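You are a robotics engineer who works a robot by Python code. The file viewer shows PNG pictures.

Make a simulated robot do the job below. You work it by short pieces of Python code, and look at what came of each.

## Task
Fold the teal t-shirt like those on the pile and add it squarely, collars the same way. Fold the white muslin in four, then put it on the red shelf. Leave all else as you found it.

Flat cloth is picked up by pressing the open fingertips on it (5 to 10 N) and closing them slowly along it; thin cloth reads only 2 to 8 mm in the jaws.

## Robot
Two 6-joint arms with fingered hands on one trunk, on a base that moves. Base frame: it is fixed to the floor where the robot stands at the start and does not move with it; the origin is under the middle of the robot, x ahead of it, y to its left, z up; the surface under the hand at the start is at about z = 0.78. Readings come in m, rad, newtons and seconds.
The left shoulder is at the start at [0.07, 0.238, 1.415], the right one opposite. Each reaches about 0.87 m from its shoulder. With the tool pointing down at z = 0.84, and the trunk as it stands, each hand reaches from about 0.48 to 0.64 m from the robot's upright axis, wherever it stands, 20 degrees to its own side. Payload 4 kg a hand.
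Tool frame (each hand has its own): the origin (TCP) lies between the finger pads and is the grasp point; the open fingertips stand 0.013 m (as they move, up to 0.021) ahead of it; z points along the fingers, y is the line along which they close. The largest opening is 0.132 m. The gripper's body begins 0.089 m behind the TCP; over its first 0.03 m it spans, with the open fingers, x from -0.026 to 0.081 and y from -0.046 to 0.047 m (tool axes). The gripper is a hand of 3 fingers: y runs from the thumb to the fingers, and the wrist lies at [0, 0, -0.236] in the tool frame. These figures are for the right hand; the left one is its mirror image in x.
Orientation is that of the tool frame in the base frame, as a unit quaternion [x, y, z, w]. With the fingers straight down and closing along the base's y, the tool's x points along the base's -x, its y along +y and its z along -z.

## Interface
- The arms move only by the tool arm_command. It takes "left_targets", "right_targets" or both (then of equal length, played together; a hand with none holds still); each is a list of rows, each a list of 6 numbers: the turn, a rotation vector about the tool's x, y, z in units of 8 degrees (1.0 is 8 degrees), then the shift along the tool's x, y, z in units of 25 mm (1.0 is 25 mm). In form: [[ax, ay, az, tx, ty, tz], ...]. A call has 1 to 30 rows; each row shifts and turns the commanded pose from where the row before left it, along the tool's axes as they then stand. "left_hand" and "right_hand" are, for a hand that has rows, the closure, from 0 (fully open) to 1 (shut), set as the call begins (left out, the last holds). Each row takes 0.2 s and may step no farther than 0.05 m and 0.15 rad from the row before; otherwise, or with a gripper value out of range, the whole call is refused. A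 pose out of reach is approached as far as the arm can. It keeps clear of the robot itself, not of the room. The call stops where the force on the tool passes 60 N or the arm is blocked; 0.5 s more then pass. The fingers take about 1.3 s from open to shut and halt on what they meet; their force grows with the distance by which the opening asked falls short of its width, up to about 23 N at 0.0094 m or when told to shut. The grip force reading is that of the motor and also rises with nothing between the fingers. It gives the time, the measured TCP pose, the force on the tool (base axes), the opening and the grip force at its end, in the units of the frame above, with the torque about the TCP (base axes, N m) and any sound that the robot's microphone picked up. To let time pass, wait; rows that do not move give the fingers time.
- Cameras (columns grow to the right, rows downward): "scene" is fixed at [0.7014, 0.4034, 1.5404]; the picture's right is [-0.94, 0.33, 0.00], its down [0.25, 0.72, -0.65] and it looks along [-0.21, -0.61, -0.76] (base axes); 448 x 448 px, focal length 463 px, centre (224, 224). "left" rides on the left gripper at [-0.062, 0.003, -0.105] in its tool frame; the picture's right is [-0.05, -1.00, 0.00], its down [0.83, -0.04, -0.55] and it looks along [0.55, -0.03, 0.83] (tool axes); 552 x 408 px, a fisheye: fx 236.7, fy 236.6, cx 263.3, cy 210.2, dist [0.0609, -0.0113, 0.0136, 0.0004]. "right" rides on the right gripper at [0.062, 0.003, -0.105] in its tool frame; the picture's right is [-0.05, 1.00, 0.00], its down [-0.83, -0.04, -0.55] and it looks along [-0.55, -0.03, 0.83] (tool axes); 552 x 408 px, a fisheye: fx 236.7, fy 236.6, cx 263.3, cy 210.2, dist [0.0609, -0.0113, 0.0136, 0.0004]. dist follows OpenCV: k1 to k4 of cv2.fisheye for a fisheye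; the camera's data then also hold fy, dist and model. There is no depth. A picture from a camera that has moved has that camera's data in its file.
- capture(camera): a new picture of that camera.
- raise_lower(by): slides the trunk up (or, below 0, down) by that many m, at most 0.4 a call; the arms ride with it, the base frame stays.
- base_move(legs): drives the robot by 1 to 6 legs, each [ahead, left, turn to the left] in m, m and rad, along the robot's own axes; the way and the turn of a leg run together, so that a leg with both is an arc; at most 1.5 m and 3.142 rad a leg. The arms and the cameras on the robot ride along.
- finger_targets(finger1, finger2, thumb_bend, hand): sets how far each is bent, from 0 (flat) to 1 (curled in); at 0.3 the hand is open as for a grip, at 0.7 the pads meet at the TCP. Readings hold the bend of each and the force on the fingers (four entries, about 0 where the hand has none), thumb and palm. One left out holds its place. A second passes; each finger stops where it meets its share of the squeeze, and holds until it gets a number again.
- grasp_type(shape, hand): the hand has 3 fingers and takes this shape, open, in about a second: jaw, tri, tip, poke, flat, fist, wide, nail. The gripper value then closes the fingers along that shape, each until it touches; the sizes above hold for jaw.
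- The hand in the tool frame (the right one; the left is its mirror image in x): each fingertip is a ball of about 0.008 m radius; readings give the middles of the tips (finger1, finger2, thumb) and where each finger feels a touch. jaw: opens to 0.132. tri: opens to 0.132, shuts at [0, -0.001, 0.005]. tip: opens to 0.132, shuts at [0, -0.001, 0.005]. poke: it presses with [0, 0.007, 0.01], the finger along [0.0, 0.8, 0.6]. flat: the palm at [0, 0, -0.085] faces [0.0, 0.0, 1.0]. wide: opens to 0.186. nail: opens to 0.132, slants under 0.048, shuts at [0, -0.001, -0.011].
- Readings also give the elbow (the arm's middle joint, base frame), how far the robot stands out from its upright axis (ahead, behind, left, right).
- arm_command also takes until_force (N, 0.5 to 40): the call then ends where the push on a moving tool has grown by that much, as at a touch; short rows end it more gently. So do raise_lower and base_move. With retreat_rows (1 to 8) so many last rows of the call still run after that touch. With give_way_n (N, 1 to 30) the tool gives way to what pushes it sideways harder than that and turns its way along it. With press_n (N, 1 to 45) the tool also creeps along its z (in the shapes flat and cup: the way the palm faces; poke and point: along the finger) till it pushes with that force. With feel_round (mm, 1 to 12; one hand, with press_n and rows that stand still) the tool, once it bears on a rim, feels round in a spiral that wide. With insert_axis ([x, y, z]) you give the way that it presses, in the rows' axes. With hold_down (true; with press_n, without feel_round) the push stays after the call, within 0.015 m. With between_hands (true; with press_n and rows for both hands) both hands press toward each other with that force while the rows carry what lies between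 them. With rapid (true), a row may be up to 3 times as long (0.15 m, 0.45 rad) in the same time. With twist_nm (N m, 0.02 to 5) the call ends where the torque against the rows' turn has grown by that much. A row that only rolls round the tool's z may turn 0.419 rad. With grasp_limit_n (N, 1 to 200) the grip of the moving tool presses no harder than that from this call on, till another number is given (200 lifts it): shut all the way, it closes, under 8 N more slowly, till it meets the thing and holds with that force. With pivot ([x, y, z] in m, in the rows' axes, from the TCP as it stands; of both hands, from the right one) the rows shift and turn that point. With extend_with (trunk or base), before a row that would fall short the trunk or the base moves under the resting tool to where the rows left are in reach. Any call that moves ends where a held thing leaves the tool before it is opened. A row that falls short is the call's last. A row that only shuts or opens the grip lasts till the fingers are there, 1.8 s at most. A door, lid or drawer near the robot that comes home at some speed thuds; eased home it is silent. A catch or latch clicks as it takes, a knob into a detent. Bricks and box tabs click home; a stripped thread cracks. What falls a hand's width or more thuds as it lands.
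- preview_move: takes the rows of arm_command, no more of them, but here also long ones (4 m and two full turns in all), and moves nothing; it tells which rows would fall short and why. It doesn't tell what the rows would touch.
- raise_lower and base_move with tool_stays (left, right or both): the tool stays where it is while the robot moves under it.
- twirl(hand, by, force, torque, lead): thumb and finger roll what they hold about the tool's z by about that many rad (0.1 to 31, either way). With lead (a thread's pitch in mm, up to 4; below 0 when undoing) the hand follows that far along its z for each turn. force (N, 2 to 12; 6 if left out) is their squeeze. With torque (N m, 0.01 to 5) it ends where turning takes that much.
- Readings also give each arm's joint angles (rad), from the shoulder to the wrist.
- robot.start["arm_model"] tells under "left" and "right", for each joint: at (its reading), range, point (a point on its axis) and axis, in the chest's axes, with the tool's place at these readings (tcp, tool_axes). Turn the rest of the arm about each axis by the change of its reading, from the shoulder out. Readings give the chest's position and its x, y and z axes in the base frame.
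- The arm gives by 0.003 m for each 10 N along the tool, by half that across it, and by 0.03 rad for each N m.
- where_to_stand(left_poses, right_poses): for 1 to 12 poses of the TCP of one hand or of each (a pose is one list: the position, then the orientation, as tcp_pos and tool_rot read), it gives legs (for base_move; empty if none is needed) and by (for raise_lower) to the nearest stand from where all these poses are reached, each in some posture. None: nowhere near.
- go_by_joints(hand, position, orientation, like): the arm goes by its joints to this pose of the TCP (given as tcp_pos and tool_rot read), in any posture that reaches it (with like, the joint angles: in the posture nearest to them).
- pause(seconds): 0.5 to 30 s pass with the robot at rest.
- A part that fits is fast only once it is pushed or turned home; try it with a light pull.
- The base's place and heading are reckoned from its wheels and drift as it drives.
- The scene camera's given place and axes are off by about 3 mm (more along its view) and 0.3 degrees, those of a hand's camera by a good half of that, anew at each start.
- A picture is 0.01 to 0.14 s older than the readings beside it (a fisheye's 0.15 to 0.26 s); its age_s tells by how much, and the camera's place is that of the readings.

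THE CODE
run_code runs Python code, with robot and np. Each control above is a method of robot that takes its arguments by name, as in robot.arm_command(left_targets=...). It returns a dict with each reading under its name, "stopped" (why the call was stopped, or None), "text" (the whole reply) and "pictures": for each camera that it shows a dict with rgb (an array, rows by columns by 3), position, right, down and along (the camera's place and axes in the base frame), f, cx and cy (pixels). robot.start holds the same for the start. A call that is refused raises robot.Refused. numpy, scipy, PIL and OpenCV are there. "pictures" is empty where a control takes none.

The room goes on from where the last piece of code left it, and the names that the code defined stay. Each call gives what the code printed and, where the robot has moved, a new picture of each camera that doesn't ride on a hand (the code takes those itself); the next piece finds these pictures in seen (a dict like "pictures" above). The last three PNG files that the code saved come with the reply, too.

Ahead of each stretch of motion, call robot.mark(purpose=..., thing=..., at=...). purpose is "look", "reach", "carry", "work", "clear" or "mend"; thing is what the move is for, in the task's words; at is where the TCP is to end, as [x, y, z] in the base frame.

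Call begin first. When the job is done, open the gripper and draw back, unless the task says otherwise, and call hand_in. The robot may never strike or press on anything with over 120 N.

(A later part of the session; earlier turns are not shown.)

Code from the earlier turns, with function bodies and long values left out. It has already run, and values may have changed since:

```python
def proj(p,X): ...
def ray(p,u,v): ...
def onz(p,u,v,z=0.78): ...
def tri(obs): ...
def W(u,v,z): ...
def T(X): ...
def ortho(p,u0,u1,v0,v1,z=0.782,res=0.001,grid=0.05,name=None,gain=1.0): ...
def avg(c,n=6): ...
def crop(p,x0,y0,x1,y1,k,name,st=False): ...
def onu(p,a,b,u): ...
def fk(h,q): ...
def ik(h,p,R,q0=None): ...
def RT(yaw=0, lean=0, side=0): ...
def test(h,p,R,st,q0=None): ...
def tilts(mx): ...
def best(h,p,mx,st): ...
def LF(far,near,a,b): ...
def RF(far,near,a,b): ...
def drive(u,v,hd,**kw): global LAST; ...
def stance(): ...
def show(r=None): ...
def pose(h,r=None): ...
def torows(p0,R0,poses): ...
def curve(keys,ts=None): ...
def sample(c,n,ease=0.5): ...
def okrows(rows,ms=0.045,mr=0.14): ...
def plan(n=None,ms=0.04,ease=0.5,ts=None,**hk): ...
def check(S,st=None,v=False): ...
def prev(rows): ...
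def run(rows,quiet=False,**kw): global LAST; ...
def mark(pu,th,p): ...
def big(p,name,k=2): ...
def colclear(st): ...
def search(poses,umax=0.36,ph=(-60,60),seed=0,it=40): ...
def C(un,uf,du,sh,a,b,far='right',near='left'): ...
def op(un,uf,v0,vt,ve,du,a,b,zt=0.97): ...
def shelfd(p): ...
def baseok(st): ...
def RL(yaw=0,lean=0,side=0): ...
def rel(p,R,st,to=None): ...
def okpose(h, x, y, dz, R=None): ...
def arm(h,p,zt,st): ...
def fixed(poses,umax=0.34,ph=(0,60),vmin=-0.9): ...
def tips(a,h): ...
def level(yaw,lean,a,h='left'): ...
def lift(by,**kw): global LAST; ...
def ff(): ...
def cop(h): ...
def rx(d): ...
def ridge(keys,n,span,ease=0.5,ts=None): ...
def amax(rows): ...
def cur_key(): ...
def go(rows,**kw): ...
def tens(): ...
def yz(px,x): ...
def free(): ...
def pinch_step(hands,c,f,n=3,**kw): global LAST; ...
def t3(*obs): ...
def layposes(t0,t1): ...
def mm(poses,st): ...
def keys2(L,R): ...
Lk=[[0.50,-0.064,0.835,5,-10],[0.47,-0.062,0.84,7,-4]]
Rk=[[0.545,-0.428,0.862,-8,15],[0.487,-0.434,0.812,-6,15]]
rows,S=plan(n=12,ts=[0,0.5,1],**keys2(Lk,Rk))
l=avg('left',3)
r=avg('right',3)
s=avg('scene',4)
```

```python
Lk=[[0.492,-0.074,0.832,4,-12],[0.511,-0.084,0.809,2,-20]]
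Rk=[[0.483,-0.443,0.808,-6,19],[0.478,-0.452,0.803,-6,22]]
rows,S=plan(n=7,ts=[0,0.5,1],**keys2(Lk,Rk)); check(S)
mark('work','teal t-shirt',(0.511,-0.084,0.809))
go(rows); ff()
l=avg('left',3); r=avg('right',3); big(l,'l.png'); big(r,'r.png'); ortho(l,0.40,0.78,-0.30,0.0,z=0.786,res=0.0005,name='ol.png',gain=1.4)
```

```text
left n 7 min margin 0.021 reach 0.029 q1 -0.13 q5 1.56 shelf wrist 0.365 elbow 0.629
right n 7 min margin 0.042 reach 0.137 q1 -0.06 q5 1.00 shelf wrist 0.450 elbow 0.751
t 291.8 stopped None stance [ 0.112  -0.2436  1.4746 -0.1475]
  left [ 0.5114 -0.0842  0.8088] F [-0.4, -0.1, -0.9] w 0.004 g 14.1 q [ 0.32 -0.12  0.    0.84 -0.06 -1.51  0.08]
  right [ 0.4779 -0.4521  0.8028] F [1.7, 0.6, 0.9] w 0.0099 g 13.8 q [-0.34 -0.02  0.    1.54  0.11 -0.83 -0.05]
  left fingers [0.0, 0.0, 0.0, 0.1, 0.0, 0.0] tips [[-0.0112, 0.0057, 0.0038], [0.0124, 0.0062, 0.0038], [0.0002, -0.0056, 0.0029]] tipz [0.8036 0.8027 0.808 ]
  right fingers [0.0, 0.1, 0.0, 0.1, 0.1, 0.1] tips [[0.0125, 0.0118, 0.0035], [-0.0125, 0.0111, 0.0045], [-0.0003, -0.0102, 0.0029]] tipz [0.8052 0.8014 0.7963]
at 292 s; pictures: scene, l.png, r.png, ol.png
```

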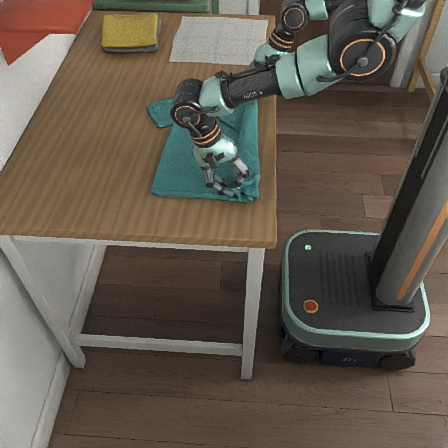

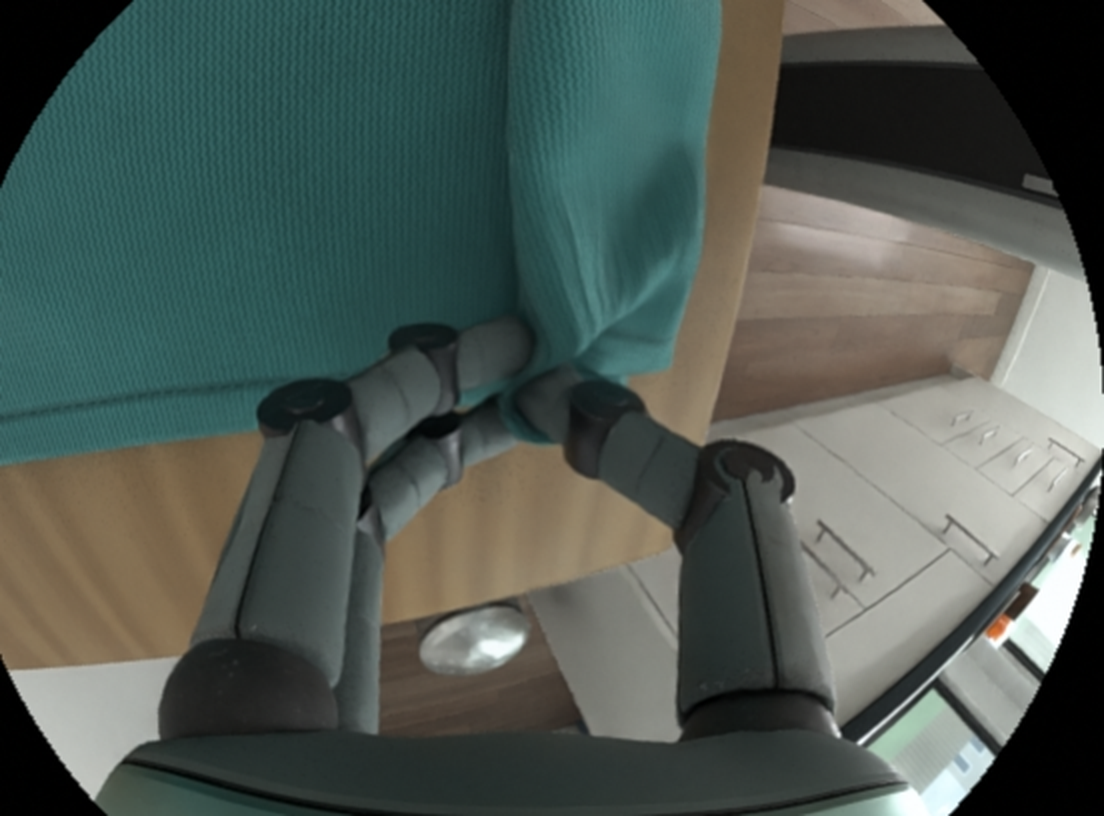

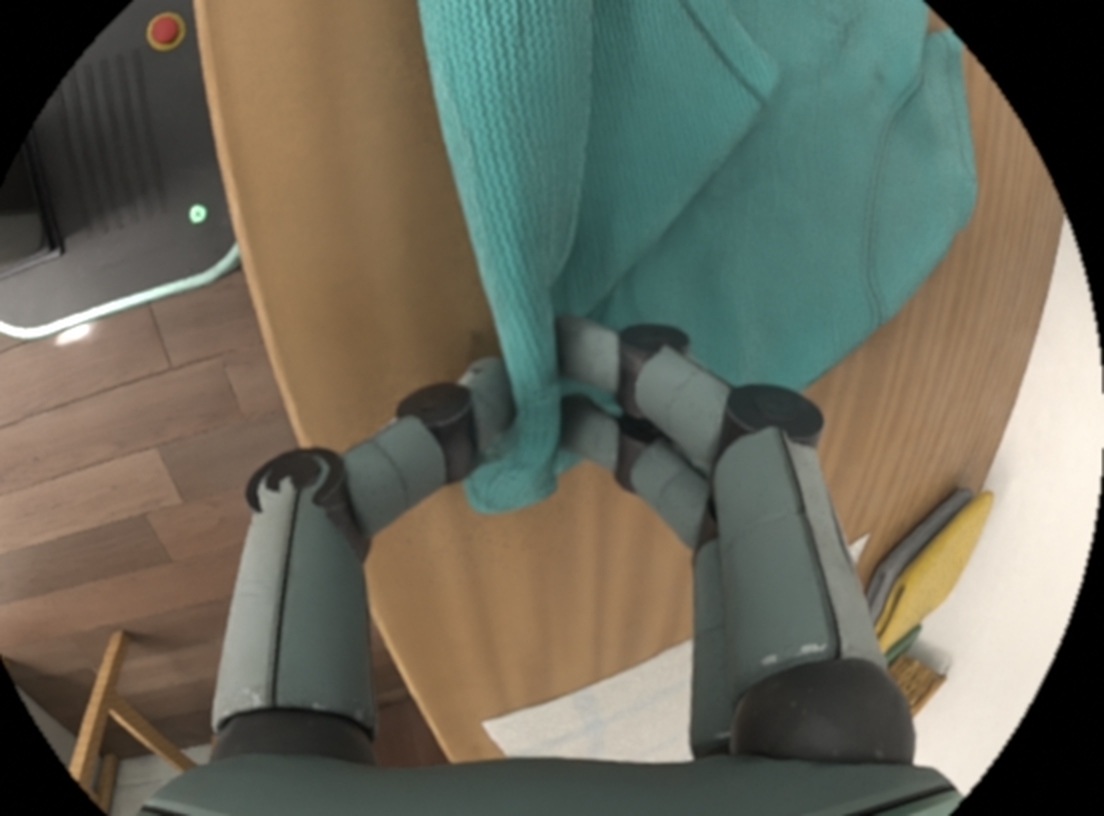

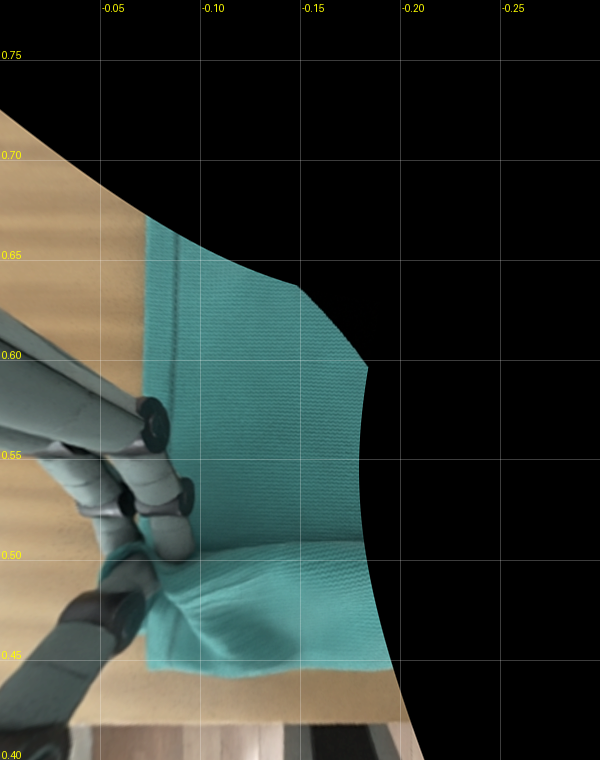

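```python
s=avg('scene',4); ortho(s,0.38,0.85,-0.56,0.0,z=0.786,res=0.0006,name='os.png',gain=1.4)
ortho(r,0.38,0.80,-0.55,-0.2,z=0.786,res=0.0005,name='or.png',gain=1.3)
```

```text
at 292 s; pictures: os.png, or.png
```

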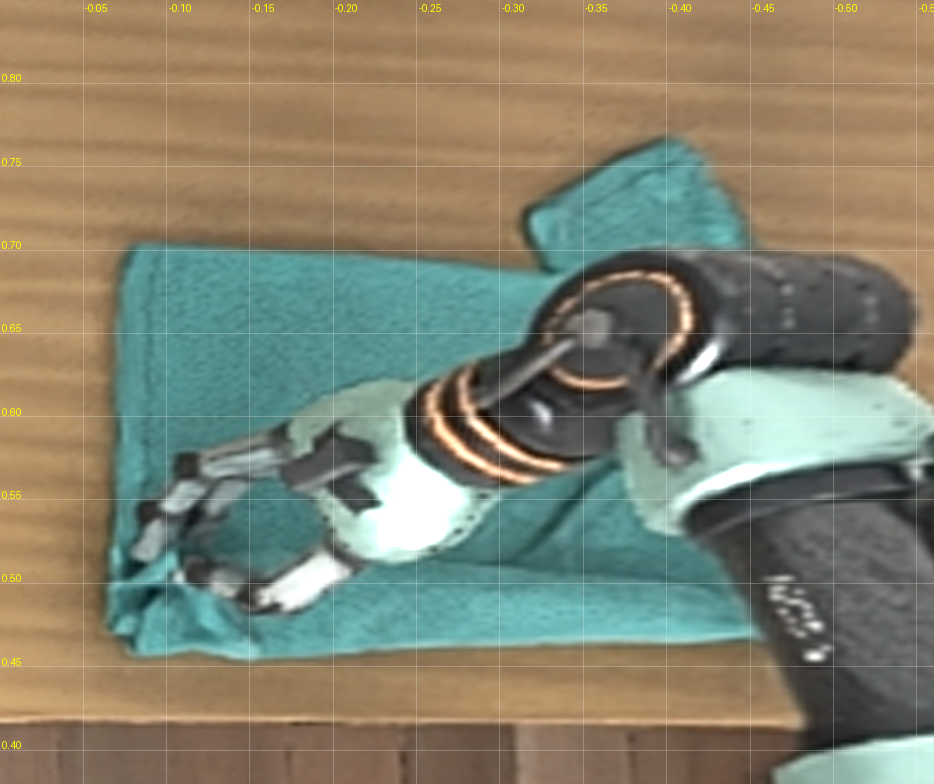

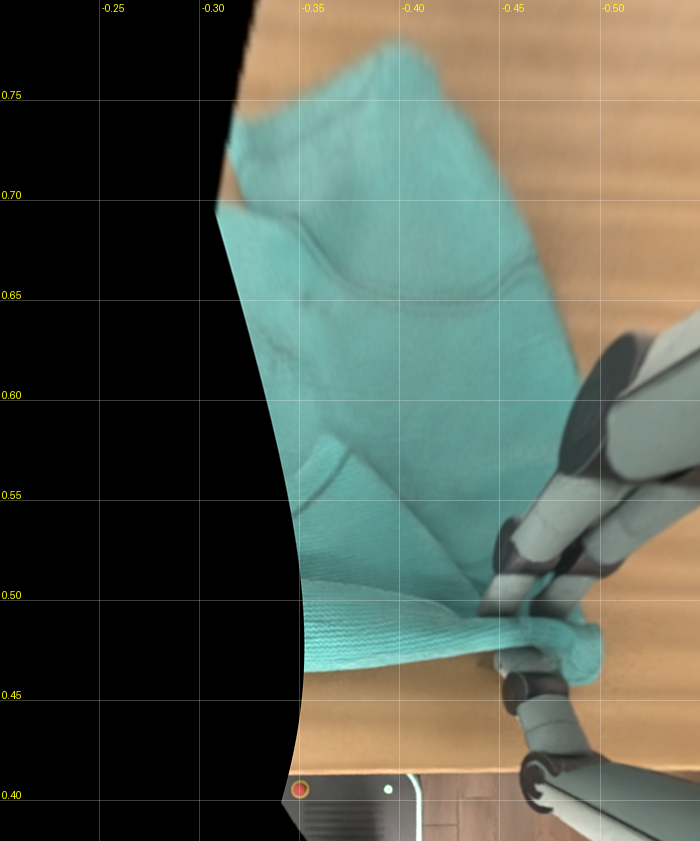

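```python
pl,Rl=pose('left'); pr,Rr=pose('right')
rows,S=plan(n=5,left=[(pl+[0,0,0.006],Rl)],right=[(pr+[0,0,0.006],RL(-90,-6,16))])
mark('clear','teal t-shirt',pl+[0,0,0.006])
go(rows,left_hand=0.68,right_hand=0.66); ff()
l=avg('left',3); r=avg('right',3); big(l,'l.png'); big(r,'r.png'); s=avg('scene',4); ortho(s,0.38,0.85,-0.56,0.0,z=0.786,res=0.0006,name='os.png',gain=1.4)
```

```text
t 294.1 stopped None stance [ 0.112  -0.2436  1.4746 -0.1475]
  left [ 0.5117 -0.0836  0.8146] F [0.1, 0.1, -0.3] w 0.0428 g 0.1 q [ 0.31 -0.12  0.    0.88 -0.06 -1.54  0.07]
  right [ 0.4787 -0.4515  0.808 ] F [0.7, -0.6, 0.9] w 0.045 g 0.1 q [-0.29 -0.03  0.    1.55  0.08 -0.98 -0.04]
  left fingers [0.0, 0.1, 0.0, 0.0, 0.0, 0.0] tips [[-0.012, 0.029, 0.0054], [0.0123, 0.0295, 0.0045], [0.0004, -0.0305, 0.0035]] tipz [0.8001 0.8    0.8216]
  right fingers [0.1, 0.0, 0.1, 0.1, 0.1, 0.1] tips [[0.0123, 0.0314, 0.0062], [-0.0123, 0.0302, 0.005], [0.0008, -0.032, 0.0035]] tipz [0.8119 0.8103 0.796 ]
at 294 s; pictures: scene, l.png, r.png, os.png
```

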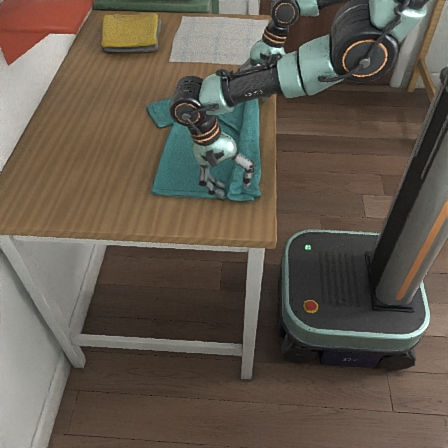

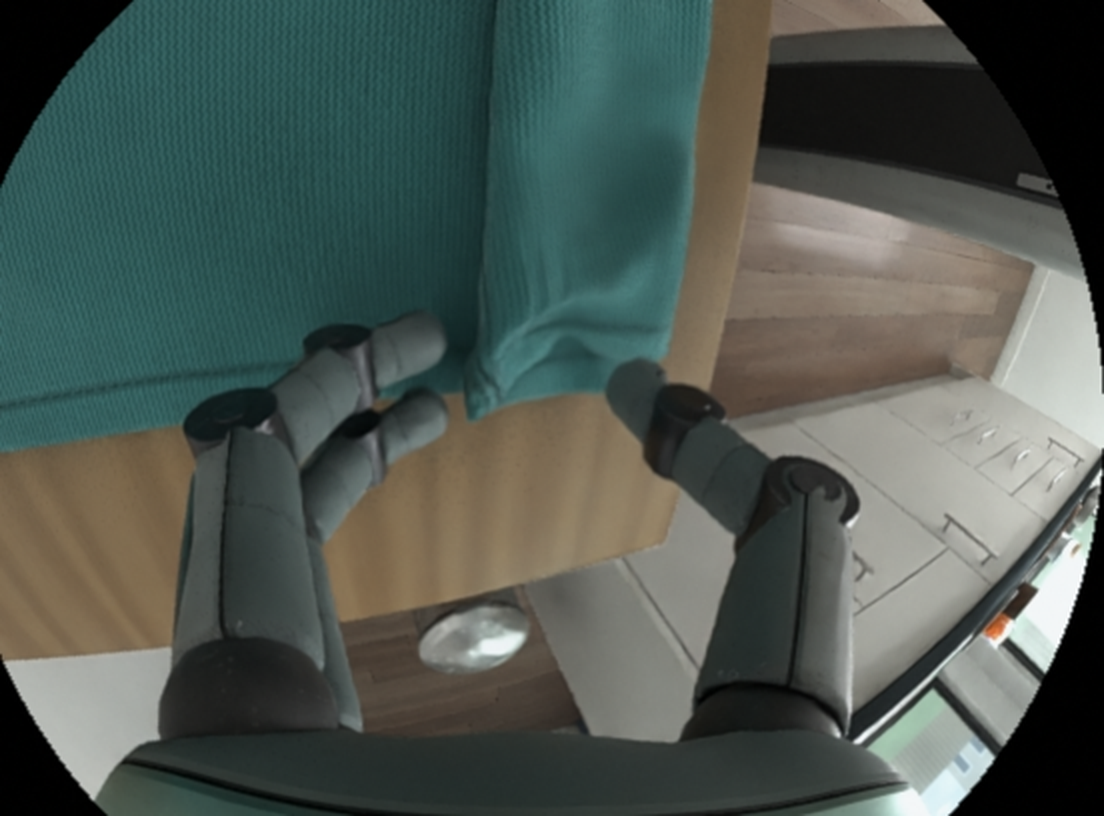

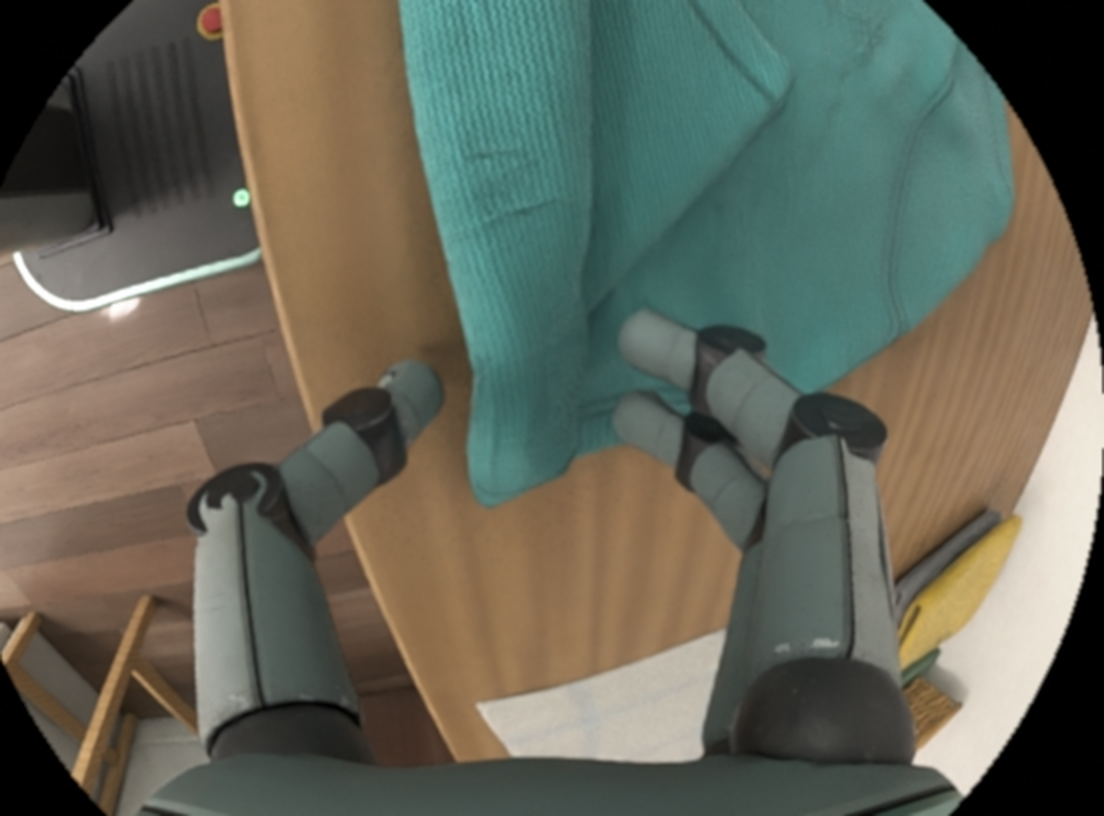

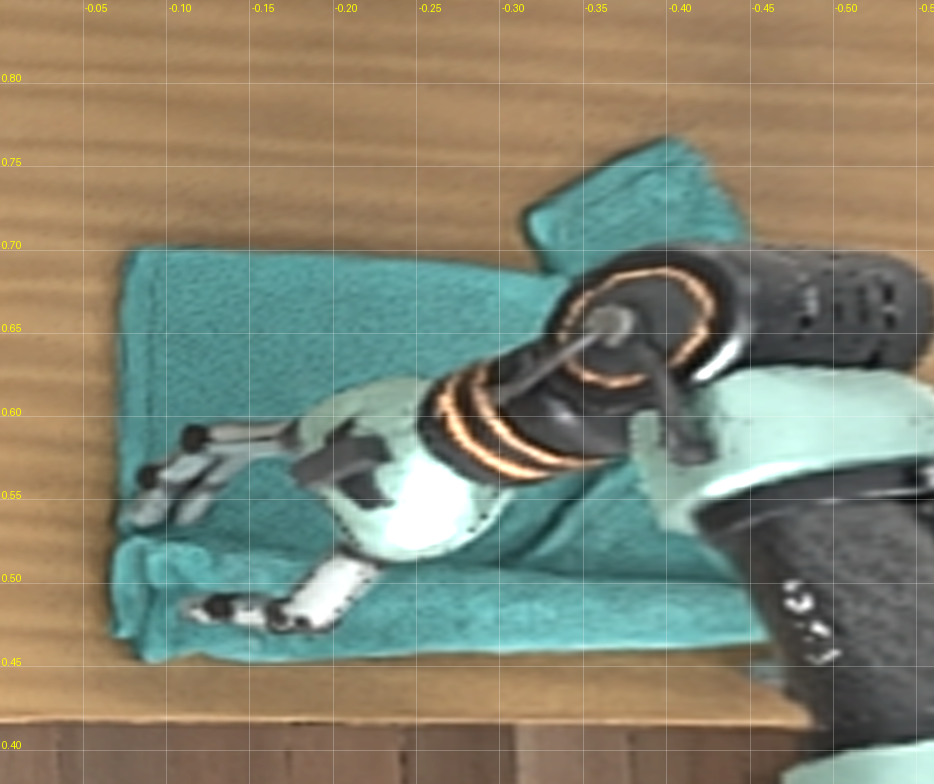

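```python
st=stance(); st[2]=1.29
HL=(np.array([0.678,-0.10,0.87]),RL(-92)); HR=(np.array([0.722,-0.41,0.87]),RL(-70))
pl,Rl=pose('left'); pr,Rr=pose('right')
a=rel(*HL,st); b=rel(*HR,st)
rows,S=plan(ms=0.04,left=[(pl+[0.005,0,0.05],Rl),a],right=[(pr+[0.005,0,0.05],Rr),b]); check(S)
mark('reach','teal t-shirt',HL[0])
go(rows,left_hand=0.68,right_hand=0.66)
s=avg('scene',4); ortho(s,0.38,0.85,-0.56,0.0,z=0.786,res=0.0006,name='os.png',gain=1.4)
l=avg('left',3); r=avg('right',3)
ortho(l,0.40,0.85,-0.56,0.0,z=0.786,res=0.0006,name='ol.png',gain=1.4);ortho(r,0.40,0.85,-0.56,0.0,z=0.786,res=0.0006,name='or.png',gain=1.3)
```

```text
left n 13 min margin -0.018 reach 0.043 q1 -0.22 q5 1.93 shelf wrist 0.364 elbow 0.582
right n 13 min margin 0.012 reach 0.060 q1 -0.14 q5 1.84 shelf wrist 0.284 elbow 0.507
Traceback (most recent call last):
  File "code106", line 7, in <module>
    go(rows,left_hand=0.68,right_hand=0.66)
    ~~^^^^^^^^^^^^^^^^^^^^^^^^^^^^^^^^^^^^^
  File "code41", line 4, in go
    assert t.startswith('every'),t[:500]
           ~~~~~~~~~~~~^^^^^^^^^
AssertionError: left hand would fall short: row 6, 7, 8, 9, 10, 11, 12, 13 (row 6: the arm would meet the robot's body; short by 0.012 m and 0.017 rad; another posture of the arm reaches the last pose; with extend_with the robot looks for a place from which the rows are in reach)
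left fingertips at the last pose, as now bent (base frame): [[0.606, -0.382, 1.049], [0.616, -0.36, 1.049], [0.558, -0.346, 1.05]]
right fingertips at the last pose, as now bent (base frame): [[0.534, -0.65, 1.051], [0.532, -0.674, 1.0
at 294 s; pictures: scene
```

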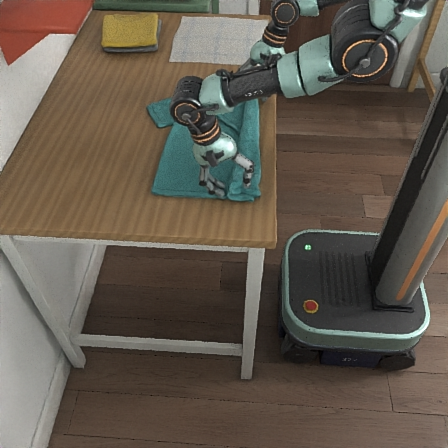

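```python
poses=[('left',np.array([0.678,-0.10,0.795]),RL(-92)),('right',np.array([0.722,-0.41,0.795]),RL(-70)),('left',np.array([0.678,-0.10,0.86]),RL(-92,4)),('right',np.array([0.722,-0.41,0.86]),RL(-70,-4))]
fixed(poses,ph=(-0.5,0.5),vmin=-0.5); fixed(poses,ph=(-15,15),vmin=-0.5)
for z in (1.29,1.30,1.31,1.32,1.33): 
    st=stance(); st[2]=z; print(z,[round(arm(h,p,R[:,2],st)['m'],3) for h,p,R in poses])
```

```text
[ 0.1214 -0.2829  1.2901  0.4569] [0.029 0.029 0.029 0.036 0.085 0.071 0.323]
[ 0.1095 -0.3397  1.2755  8.0752] [0.042 0.042 0.042 0.042 0.085 0.122 0.319]
1.29 [np.float64(0.005), np.float64(0.024), np.float64(0.013), np.float64(0.045)]
1.3 [np.float64(0.007), np.float64(0.02), np.float64(0.013), np.float64(0.042)]
1.31 [np.float64(0.009), np.float64(0.016), np.float64(0.014), np.float64(0.038)]
1.32 [np.float64(0.011), np.float64(0.011), np.float64(0.015), np.float64(0.035)]
1.33 [np.float64(0.014), np.float64(0.006), np.float64(0.016), np.float64(0.031)]
at 294 s; pictures: none, as the robot has not moved
```

```python
st=stance(); st[2]=1.315
HL=(np.array([0.678,-0.098,0.865]),RL(-92,6)); HR=(np.array([0.722,-0.41,0.865]),RL(-70,-2))
a=rel(*HL,st); b=rel(*HR,st)
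rows,S=plan(ms=0.04,left=[(pl+[0.008,0.003,0.05],RL(-90,5,-18)),a],right=[(pr+[0.005,0,0.05],Rr),b]); check(S)
mark('reach','teal t-shirt',HL[0])
go(rows,left_hand=0.68,right_hand=0.66)
s=avg('scene',4); ortho(s,0.38,0.85,-0.56,0.0,z=0.786,res=0.0006,name='os.png',gain=1.4)
l1=avg('left',3); r1=avg('right',3)
lift(st[2]-stance()[2])
l=avg('left',3); r=avg('right',3)
ortho(l,0.55,0.80,-0.28,0.0,z=0.784,res=0.0004,grid=0.02,name='ol.png',gain=1.4);ortho(r,0.56,0.82,-0.54,-0.26,z=0.785,res=0.0004,grid=0.02,name='or.png',gain=1.3)
```

```text
left n 12 min margin 0.010 reach 0.045 q1 -0.15 q5 1.87 shelf wrist 0.369 elbow 0.591
right n 12 min margin 0.021 reach 0.048 q1 -0.12 q5 1.78 shelf wrist 0.257 elbow 0.506
t 297.1 stopped None stance [ 0.112  -0.2436  1.4746 -0.1475]
  left [ 0.6788 -0.0993  1.0247] F [0.0, 0.4, -0.3] w 0.0428 g 0.0 q [ 0.51 -0.16  0.    1.3  -0.04 -1.82  0.03]
  right [ 0.7209 -0.4112  1.0263] F [0.5, -0.4, 1.0] w 0.045 g 0.0 q [ 0.68 -0.13  0.    1.05 -0.06 -1.73 -0.28]
t 299.6 stopped None stance [ 0.112  -0.2436  1.3162 -0.1475]
  left [ 0.6785 -0.0994  0.8652] F [0.1, 0.1, -0.6] w 0.0428 g 0.1 q [ 0.51 -0.15  0.    1.3  -0.04 -1.82  0.03]
  right [ 0.7215 -0.4114  0.8672] F [0.1, -0.2, 1.0] w 0.045 g 0.1 q [ 0.67 -0.13  0.    1.05 -0.06 -1.72 -0.28]
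at 300 s; pictures: scene, os.png, ol.png, or.png
```

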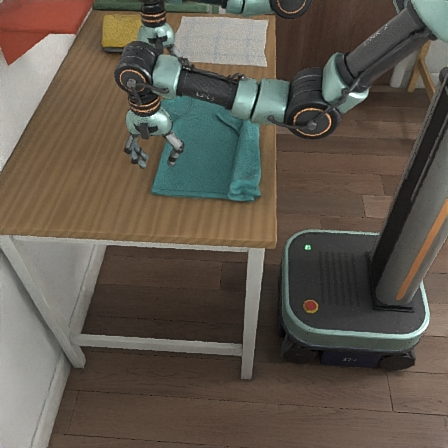

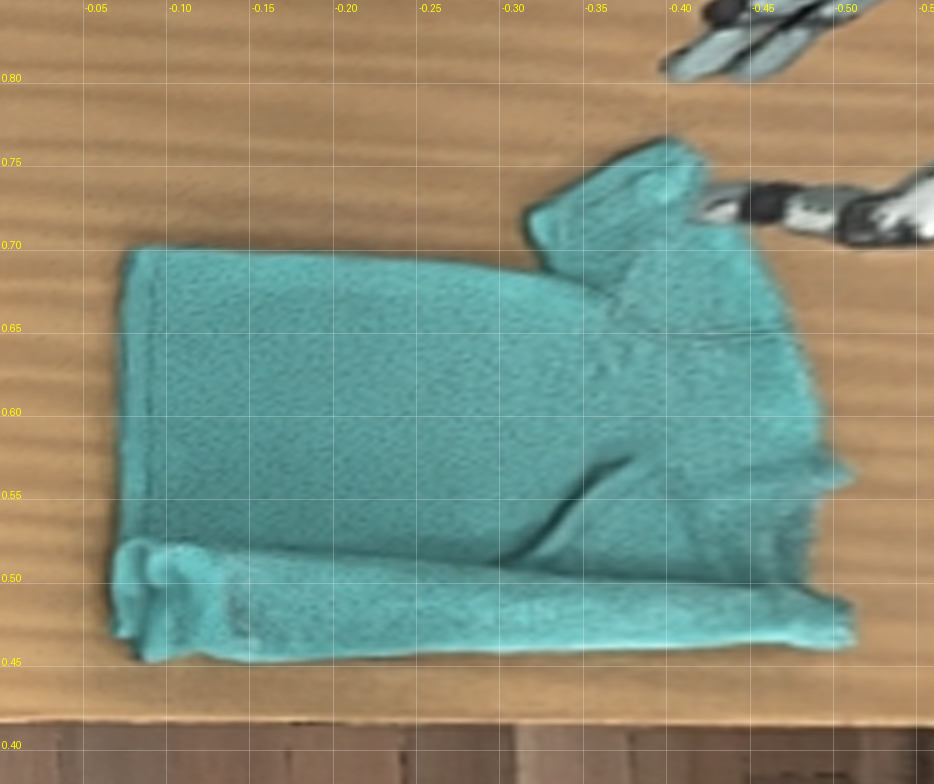

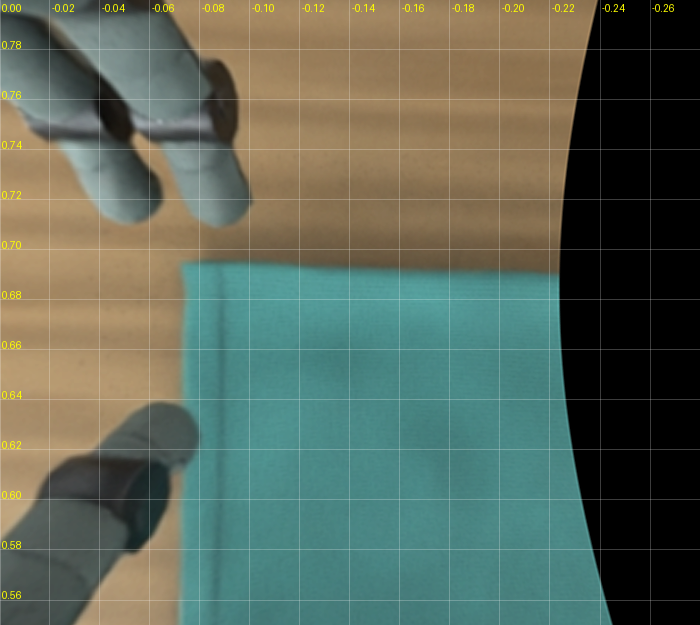

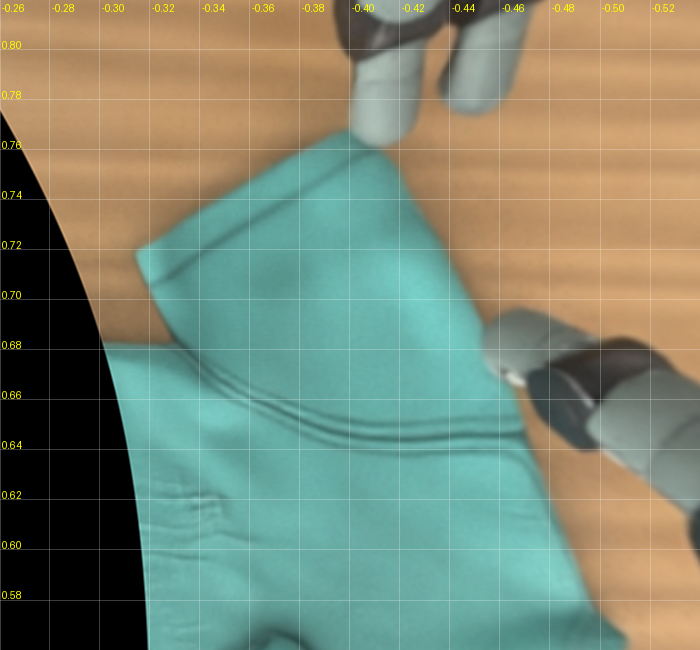

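```python
PL=np.array([0.672,-0.097,0.798]); PR=np.array([0.729,-0.409,0.798])
RLl=RL(-92,0,0); RRr=RL(-63,0,0)
rows,S=plan(ms=0.02,left=[(PL+[0,0,0.025],RL(-92,2)),(PL,RLl)],right=[(PR+[0,0,0.025],RRr),(PR,RRr)]); check(S)
mark('reach','teal t-shirt',PL)
go(rows,left_hand=0.68,right_hand=0.66); ff()
mark('work','teal t-shirt',PL-[0,0,0.003])
pinch_step(['left','right'],{'left':0.68,'right':0.66},5,n=4)
pinch_step(['left','right'],{'left':0.8,'right':0.8},5,n=2)
l=avg('left',3); r=avg('right',3); big(l,'l.png'); big(r,'r.png')
```

```text
left n 5 min margin 0.007 reach 0.064 q1 -0.19 q5 1.77 shelf wrist 0.292 elbow 0.568
right n 5 min margin 0.008 reach 0.016 q1 -0.13 q5 1.66 shelf wrist 0.143 elbow 0.453
t 301.0 stopped None stance [ 0.112  -0.2436  1.3162 -0.1475]
  left [ 0.6722 -0.0973  0.7974] F [0.2, 0.2, -0.3] w 0.0428 g 0.1 q [ 0.47 -0.18  0.    1.14 -0.16 -1.62  0.04]
  right [ 0.7287 -0.4089  0.7973] F [0.4, -0.3, 1.7] w 0.045 g 0.0 q [ 0.73 -0.13  0.    0.72 -0.1  -1.46 -0.37]
  left fingers [0.0, 0.0, 0.1, 0.0, 0.1, 0.0] tips [[-0.012, 0.029, 0.0054], [0.0123, 0.0295, 0.0045], [0.0004, -0.0305, 0.0035]] tipz [0.7921 0.7929 0.7939]
  right fingers [0.0, 0.0, 0.0, 0.1, 0.0, 0.0] tips [[0.0125, 0.0305, 0.0049], [-0.0123, 0.0302, 0.005], [0.0008, -0.032, 0.0035]] tipz [0.7924 0.7922 0.7938]
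t 302.1 stopped None stance [ 0.112  -0.2436  1.3162 -0.1475]
  left [ 0.672  -0.0975  0.7956] F [-0.4, 1.2, 5.2] w 0.0431 g 0.1 q [ 0.48 -0.18  0.    1.12 -0.16 -1.61  0.04]
  right [ 0.7288 -0.4088  0.796 ] F [-0.2, 0.1, 4.7] w 0.0453 g 0.0 q [ 0.74 -0.13  0.    0.7  -0.1  -1.44 -0.37]
  left fingers [0.1, 0.0, 0.0, 0.0, 0.1, 0.0] tips [[-0.012, 0.029, 0.0054], [0.0123, 0.0295, 0.0045], [0.0004, -0.0305, 0.0035]] tipz [0.7902 0.791  0.7921]
  right fingers [0.0, 0.0, 0.1, 0.0, 0.0, 0.0] tips [[0.0118, 0.0303, 0.0046], [-0.0123, 0.0302, 0.005], [0.0008, -0.032, 0.0035]] tipz [0.7915 0.791  0.7925]
t 303.0 stopped None stance [ 0.112  -0.2436  1.3162 -0.1475]
  left [ 0.6717 -0.0977  0.7957] F [-1.5, 1.2, 5.7] w 0.0298 g 12.2 q [ 0.48 -0.18  0.    1.12 -0.16 -1.61  0.04]
  right [ 0.7284 -0.4092  0.7957] F [0.5, 0.2, 4.5] w 0.0301 g 12.4 q [ 0.74 -0.13  0.    0.7  -0.1  -1.44 -0.37]
  left fingers [0.0, 0.0, 0.1, 0.0, 0.0, 0.0] tips [[-0.012, 0.0208, 0.0049], [0.0117, 0.0216, 0.0062], [0.0001, -0.0242, 0.0038]] tipz [0.7908 0.7894 0.792 ]
  right fingers [0.0, 0.1, 0.0, 0.1, 0.0, 0.1] tips [[0.0118, 0.0216, 0.0045], [-0.012, 0.0222, 0.0055], [0.0, -0.023, 0.0037]] tipz [0.7912 0.7902 0.792 ]
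at 304 s; pictures: scene, l.png, r.png
```

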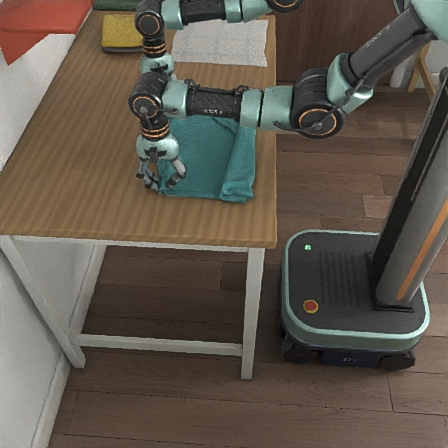

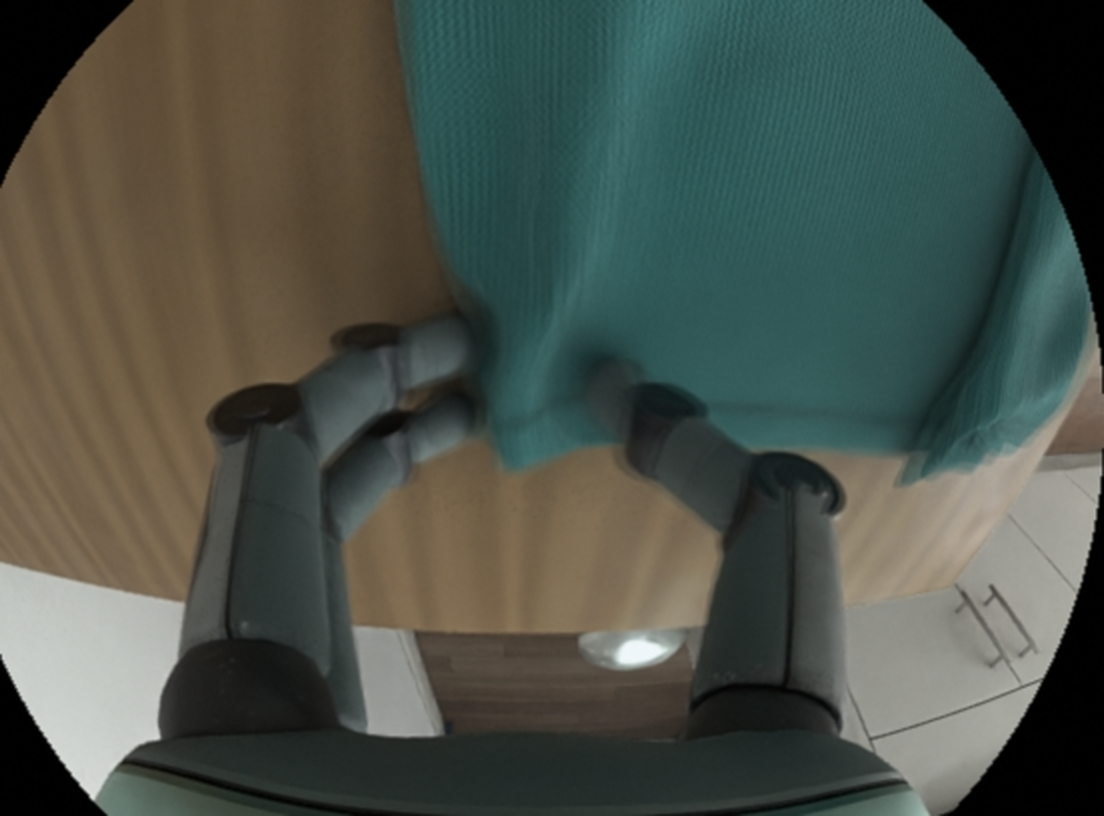

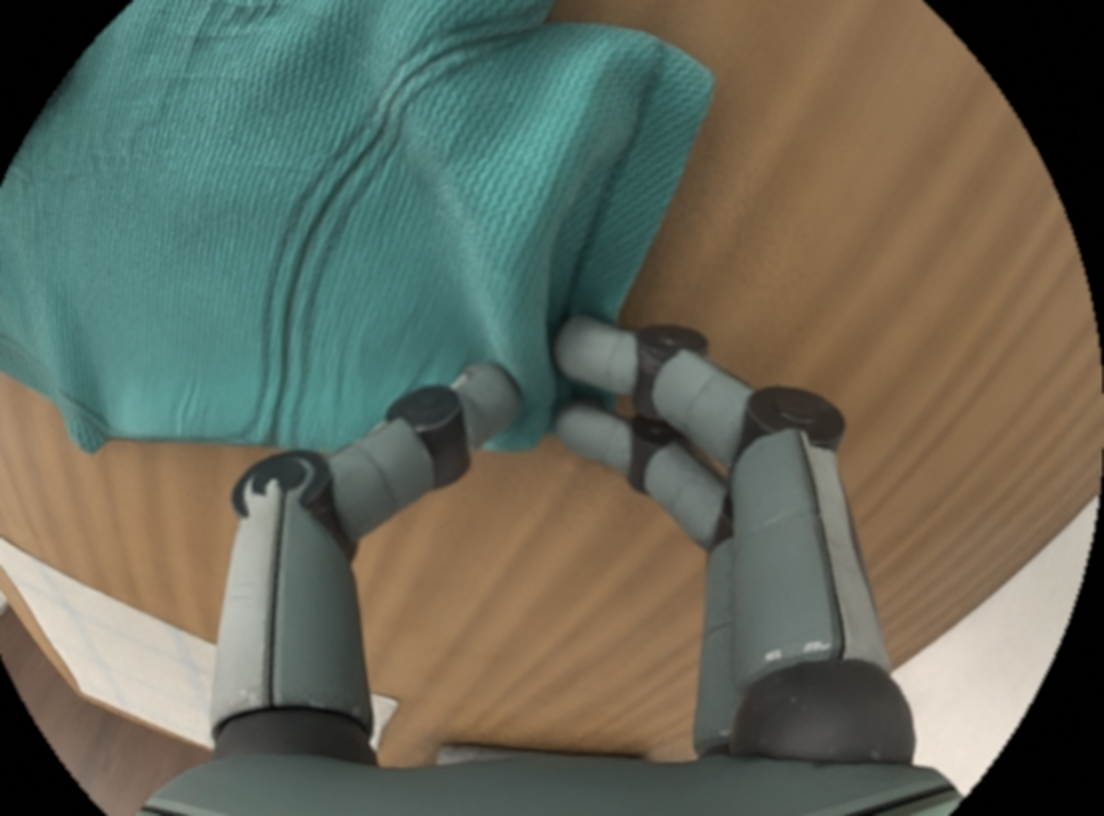

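```python
LAST=robot.arm_command(left_targets=[[0]*6]*4,right_targets=[[0]*6]*4,left_hand=1.0,right_hand=1.0); show(); ff()
l=avg('left',2); r=avg('right',2); big(l,'l.png'); big(r,'r.png')
# poses relative to the robot for the drag
def chk(st,L,R): return [round(arm(h,np.array(k[:3]),RL(-90+(k[5] if len(k)>5 else 0),k[3],k[4])[:,2],np.array(st))['m'],3) for h,k in (('left',L),('right',R))]
for ch in (1.316,1.38,1.44):
  for x in (0.45,0.5,0.55,0.6):
    print(ch,x,[chk((0,0,ch,0),(x,0.155,z,10,t),(x+0.02,-0.155,z+0.02,-10,t)) for z,t in ((0.88,25),(1.0,30),(1.15,45))])
```

```text
t 305.1 stopped None stance [ 0.112  -0.2436  1.3162 -0.1475]
  left [ 0.6716 -0.0976  0.7941] F [-1.0, 0.4, 3.5] w 0.0068 g 13.8 q [ 0.48 -0.18  0.    1.13 -0.16 -1.61  0.04]
  right [ 0.7279 -0.4092  0.7945] F [0.2, -0.3, 3.4] w 0.0077 g 14.1 q [ 0.74 -0.13  0.    0.7  -0.1  -1.44 -0.37]
  left fingers [0.0, 0.0, 0.0, 0.1, 0.1, 0.0] tips [[-0.012, 0.007, 0.0046], [0.0114, 0.0067, 0.0044], [0.0005, -0.0084, 0.002]] tipz [0.7896 0.7896 0.7921]
  right fingers [0.0, 0.0, 0.0, 0.0, 0.0, 0.0] tips [[0.0112, 0.008, 0.003], [-0.0119, 0.0071, 0.0032], [-0.0005, -0.0051, 0.0003]] tipz [0.7915 0.7913 0.7942]
1.316 0.45 [[np.float64(-0.016), np.float64(-0.013)], [np.float64(-0.031), np.float64(-0.026)], [np.float64(-0.046), np.float64(-0.043)]]
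1.316 0.5 [[np.float64(-0.008), np.float64(-0.004)], [np.float64(-0.023), np.float64(-0.018)], [np.float64(-0.042), np.float64(-0.035)]]
1.316 0.55 [[np.float64(0.001), np.float64(0.006)], [np.float64(-0.014), np.float64(-0.008)], [np.float64(-0.033), np.float64(-0.022)]]
1.316 0.6 [[np.float64(0.012), np.float64(0.017)], [np.float64(-0.004), np.float64(0.008)], [np.float64(-0.018), np.float64(-0.005)]]
1.38 0.45 [[np.float64(-0.008), np.float64(-0.005)], [np.float64(-0.026), np.float64(-0.022)], [np.float64(-0.046), np.float64(-0.043)]]
1.38 0.5 [[np.float64(0.0), np.float64(0.004)], [np.float64(-0.018), np.float64(-0.013)], [np.float64(-0.041), np.float64(-0.035)]]
1.38 0.55 [[np.float64(0.01), np.float64(0.014)], [np.float64(-0.009), np.float64(-0.004)], [np.float64(-0.032), np.float64(-0.026)]]
1.38 0.6 [[np.float64(0.021), np.float64(0.026)], [np.float64(0.001), np.float64(0.007)], [np.float64(-0.023), np.float64(-0.013)]]
1.44 0.45 [[np.float64(0.002), np.float64(0.005)], [np.float64(-0.019), np.float64(-0.016)], [np.float64(-0.046), np.float64(-0.04)]]
1.44 0.5 [[np.float64(0.011), np.float64(0.014)], [np.float64(-0.011), np.float64(-0.007)], [np.float64(-0.037), np.float64(-0.032)]]
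1.44 0.55 [[np.float64(0.02), np.float64(0.024)], [np.float64(-0.002), np.float64(0.002)], [np.float64(-0.029), np.float64(-0.024)]]
1.44 0.6 [[np.float64(0.032), np.float64(0.036)], [np.float64(0.008), np.float64(0.013)], [np.float64(-0.02), np.float64(-0.014)]]
at 305 s; pictures: scene, l.png, r.png
```

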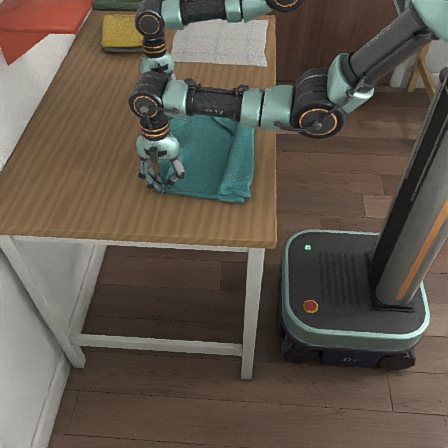

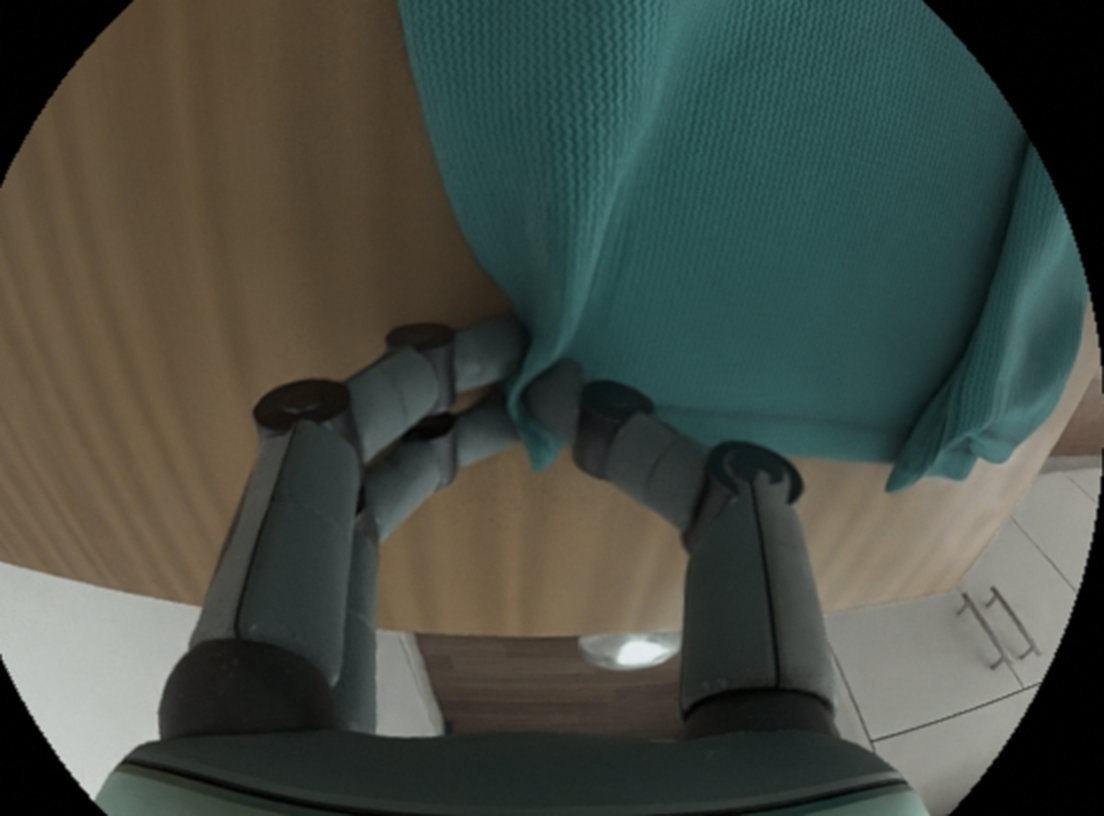

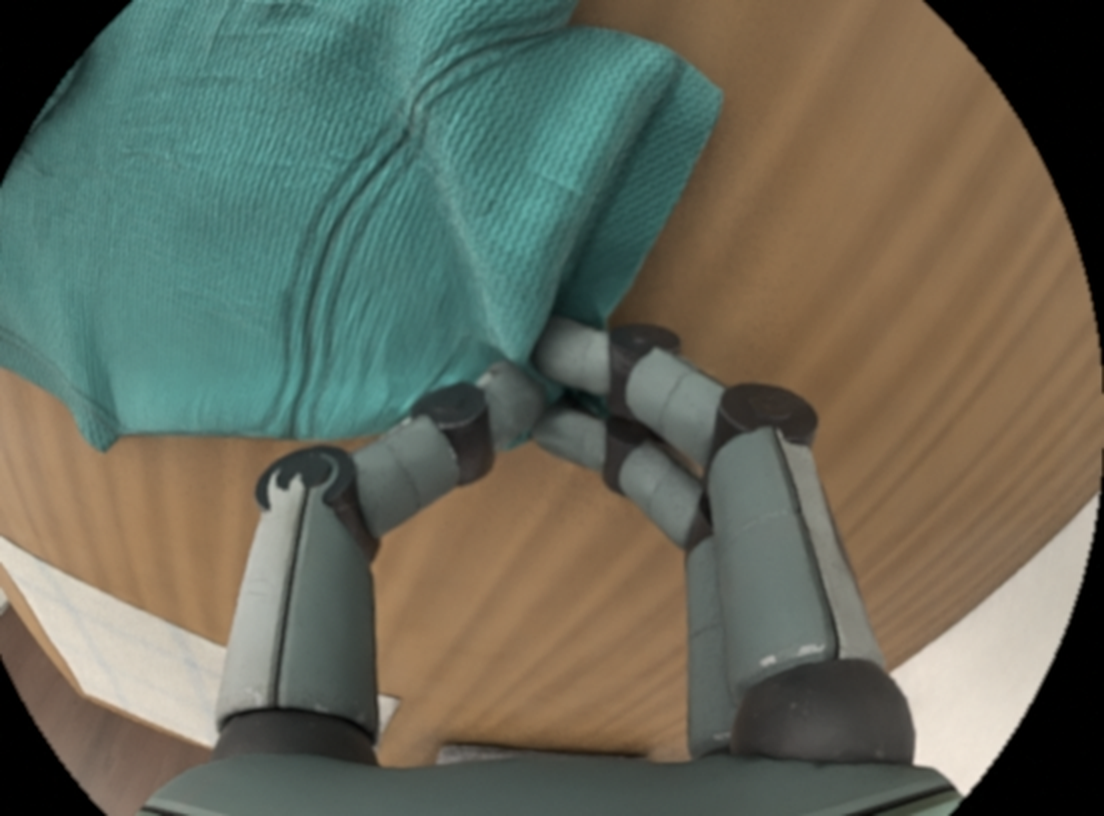

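```python
crop(r,200,130,350,260,7,'r0.png',True)
pl,Rl=pose('left'); pr,Rr=pose('right')
rows,S=plan(ms=0.02,left=[(pl+[0.0,0.0,0.055],RL(-91,5,4))],right=[(pr+[-0.005,0,0.07],RL(-70,-4,4))]); check(S)
mark('work','teal t-shirt',pl+[0,0,0.055])
go(rows); ff()
l=avg('left',3); r=avg('right',3); crop(r,180,90,380,280,5,'r.png',True); crop(l,180,90,380,280,5,'l.png',True)
```

```text
left n 5 min margin 0.005 reach 0.069 q1 -0.18 q5 1.72 shelf wrist 0.296 elbow 0.573
right n 5 min margin 0.014 reach 0.022 q1 -0.12 q5 1.67 shelf wrist 0.146 elbow 0.458
t 306.8 stopped None stance [ 0.112  -0.2436  1.316  -0.1475]
  left [ 0.6722 -0.0973  0.8482] F [0.0, -0.2, -0.2] w 0.0034 g 14.3 q [ 0.42 -0.16  0.    1.39 -0.07 -1.73  0.04]
  right [ 0.7225 -0.4088  0.8637] F [0.6, -0.1, 0.7] w 0.0043 g 14.2 q [ 0.63 -0.11  0.    1.12 -0.   -1.69 -0.29]
  left fingers [0.0, 0.0, 0.1, 0.0, 0.0, 0.1] tips [[-0.0117, 0.006, 0.004], [0.0116, 0.007, 0.0051], [0.0005, -0.0084, 0.002]] tipz [0.8457 0.8426 0.8456]
  right fingers [0.0, 0.0, 0.0, 0.1, 0.0, 0.1] tips [[0.0122, 0.008, 0.0044], [-0.0119, 0.0052, 0.0026], [0.0001, -0.0051, 0.001]] tipz [0.8608 0.8606 0.8623]
at 307 s; pictures: scene, r0.png, r.png, l.png
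```

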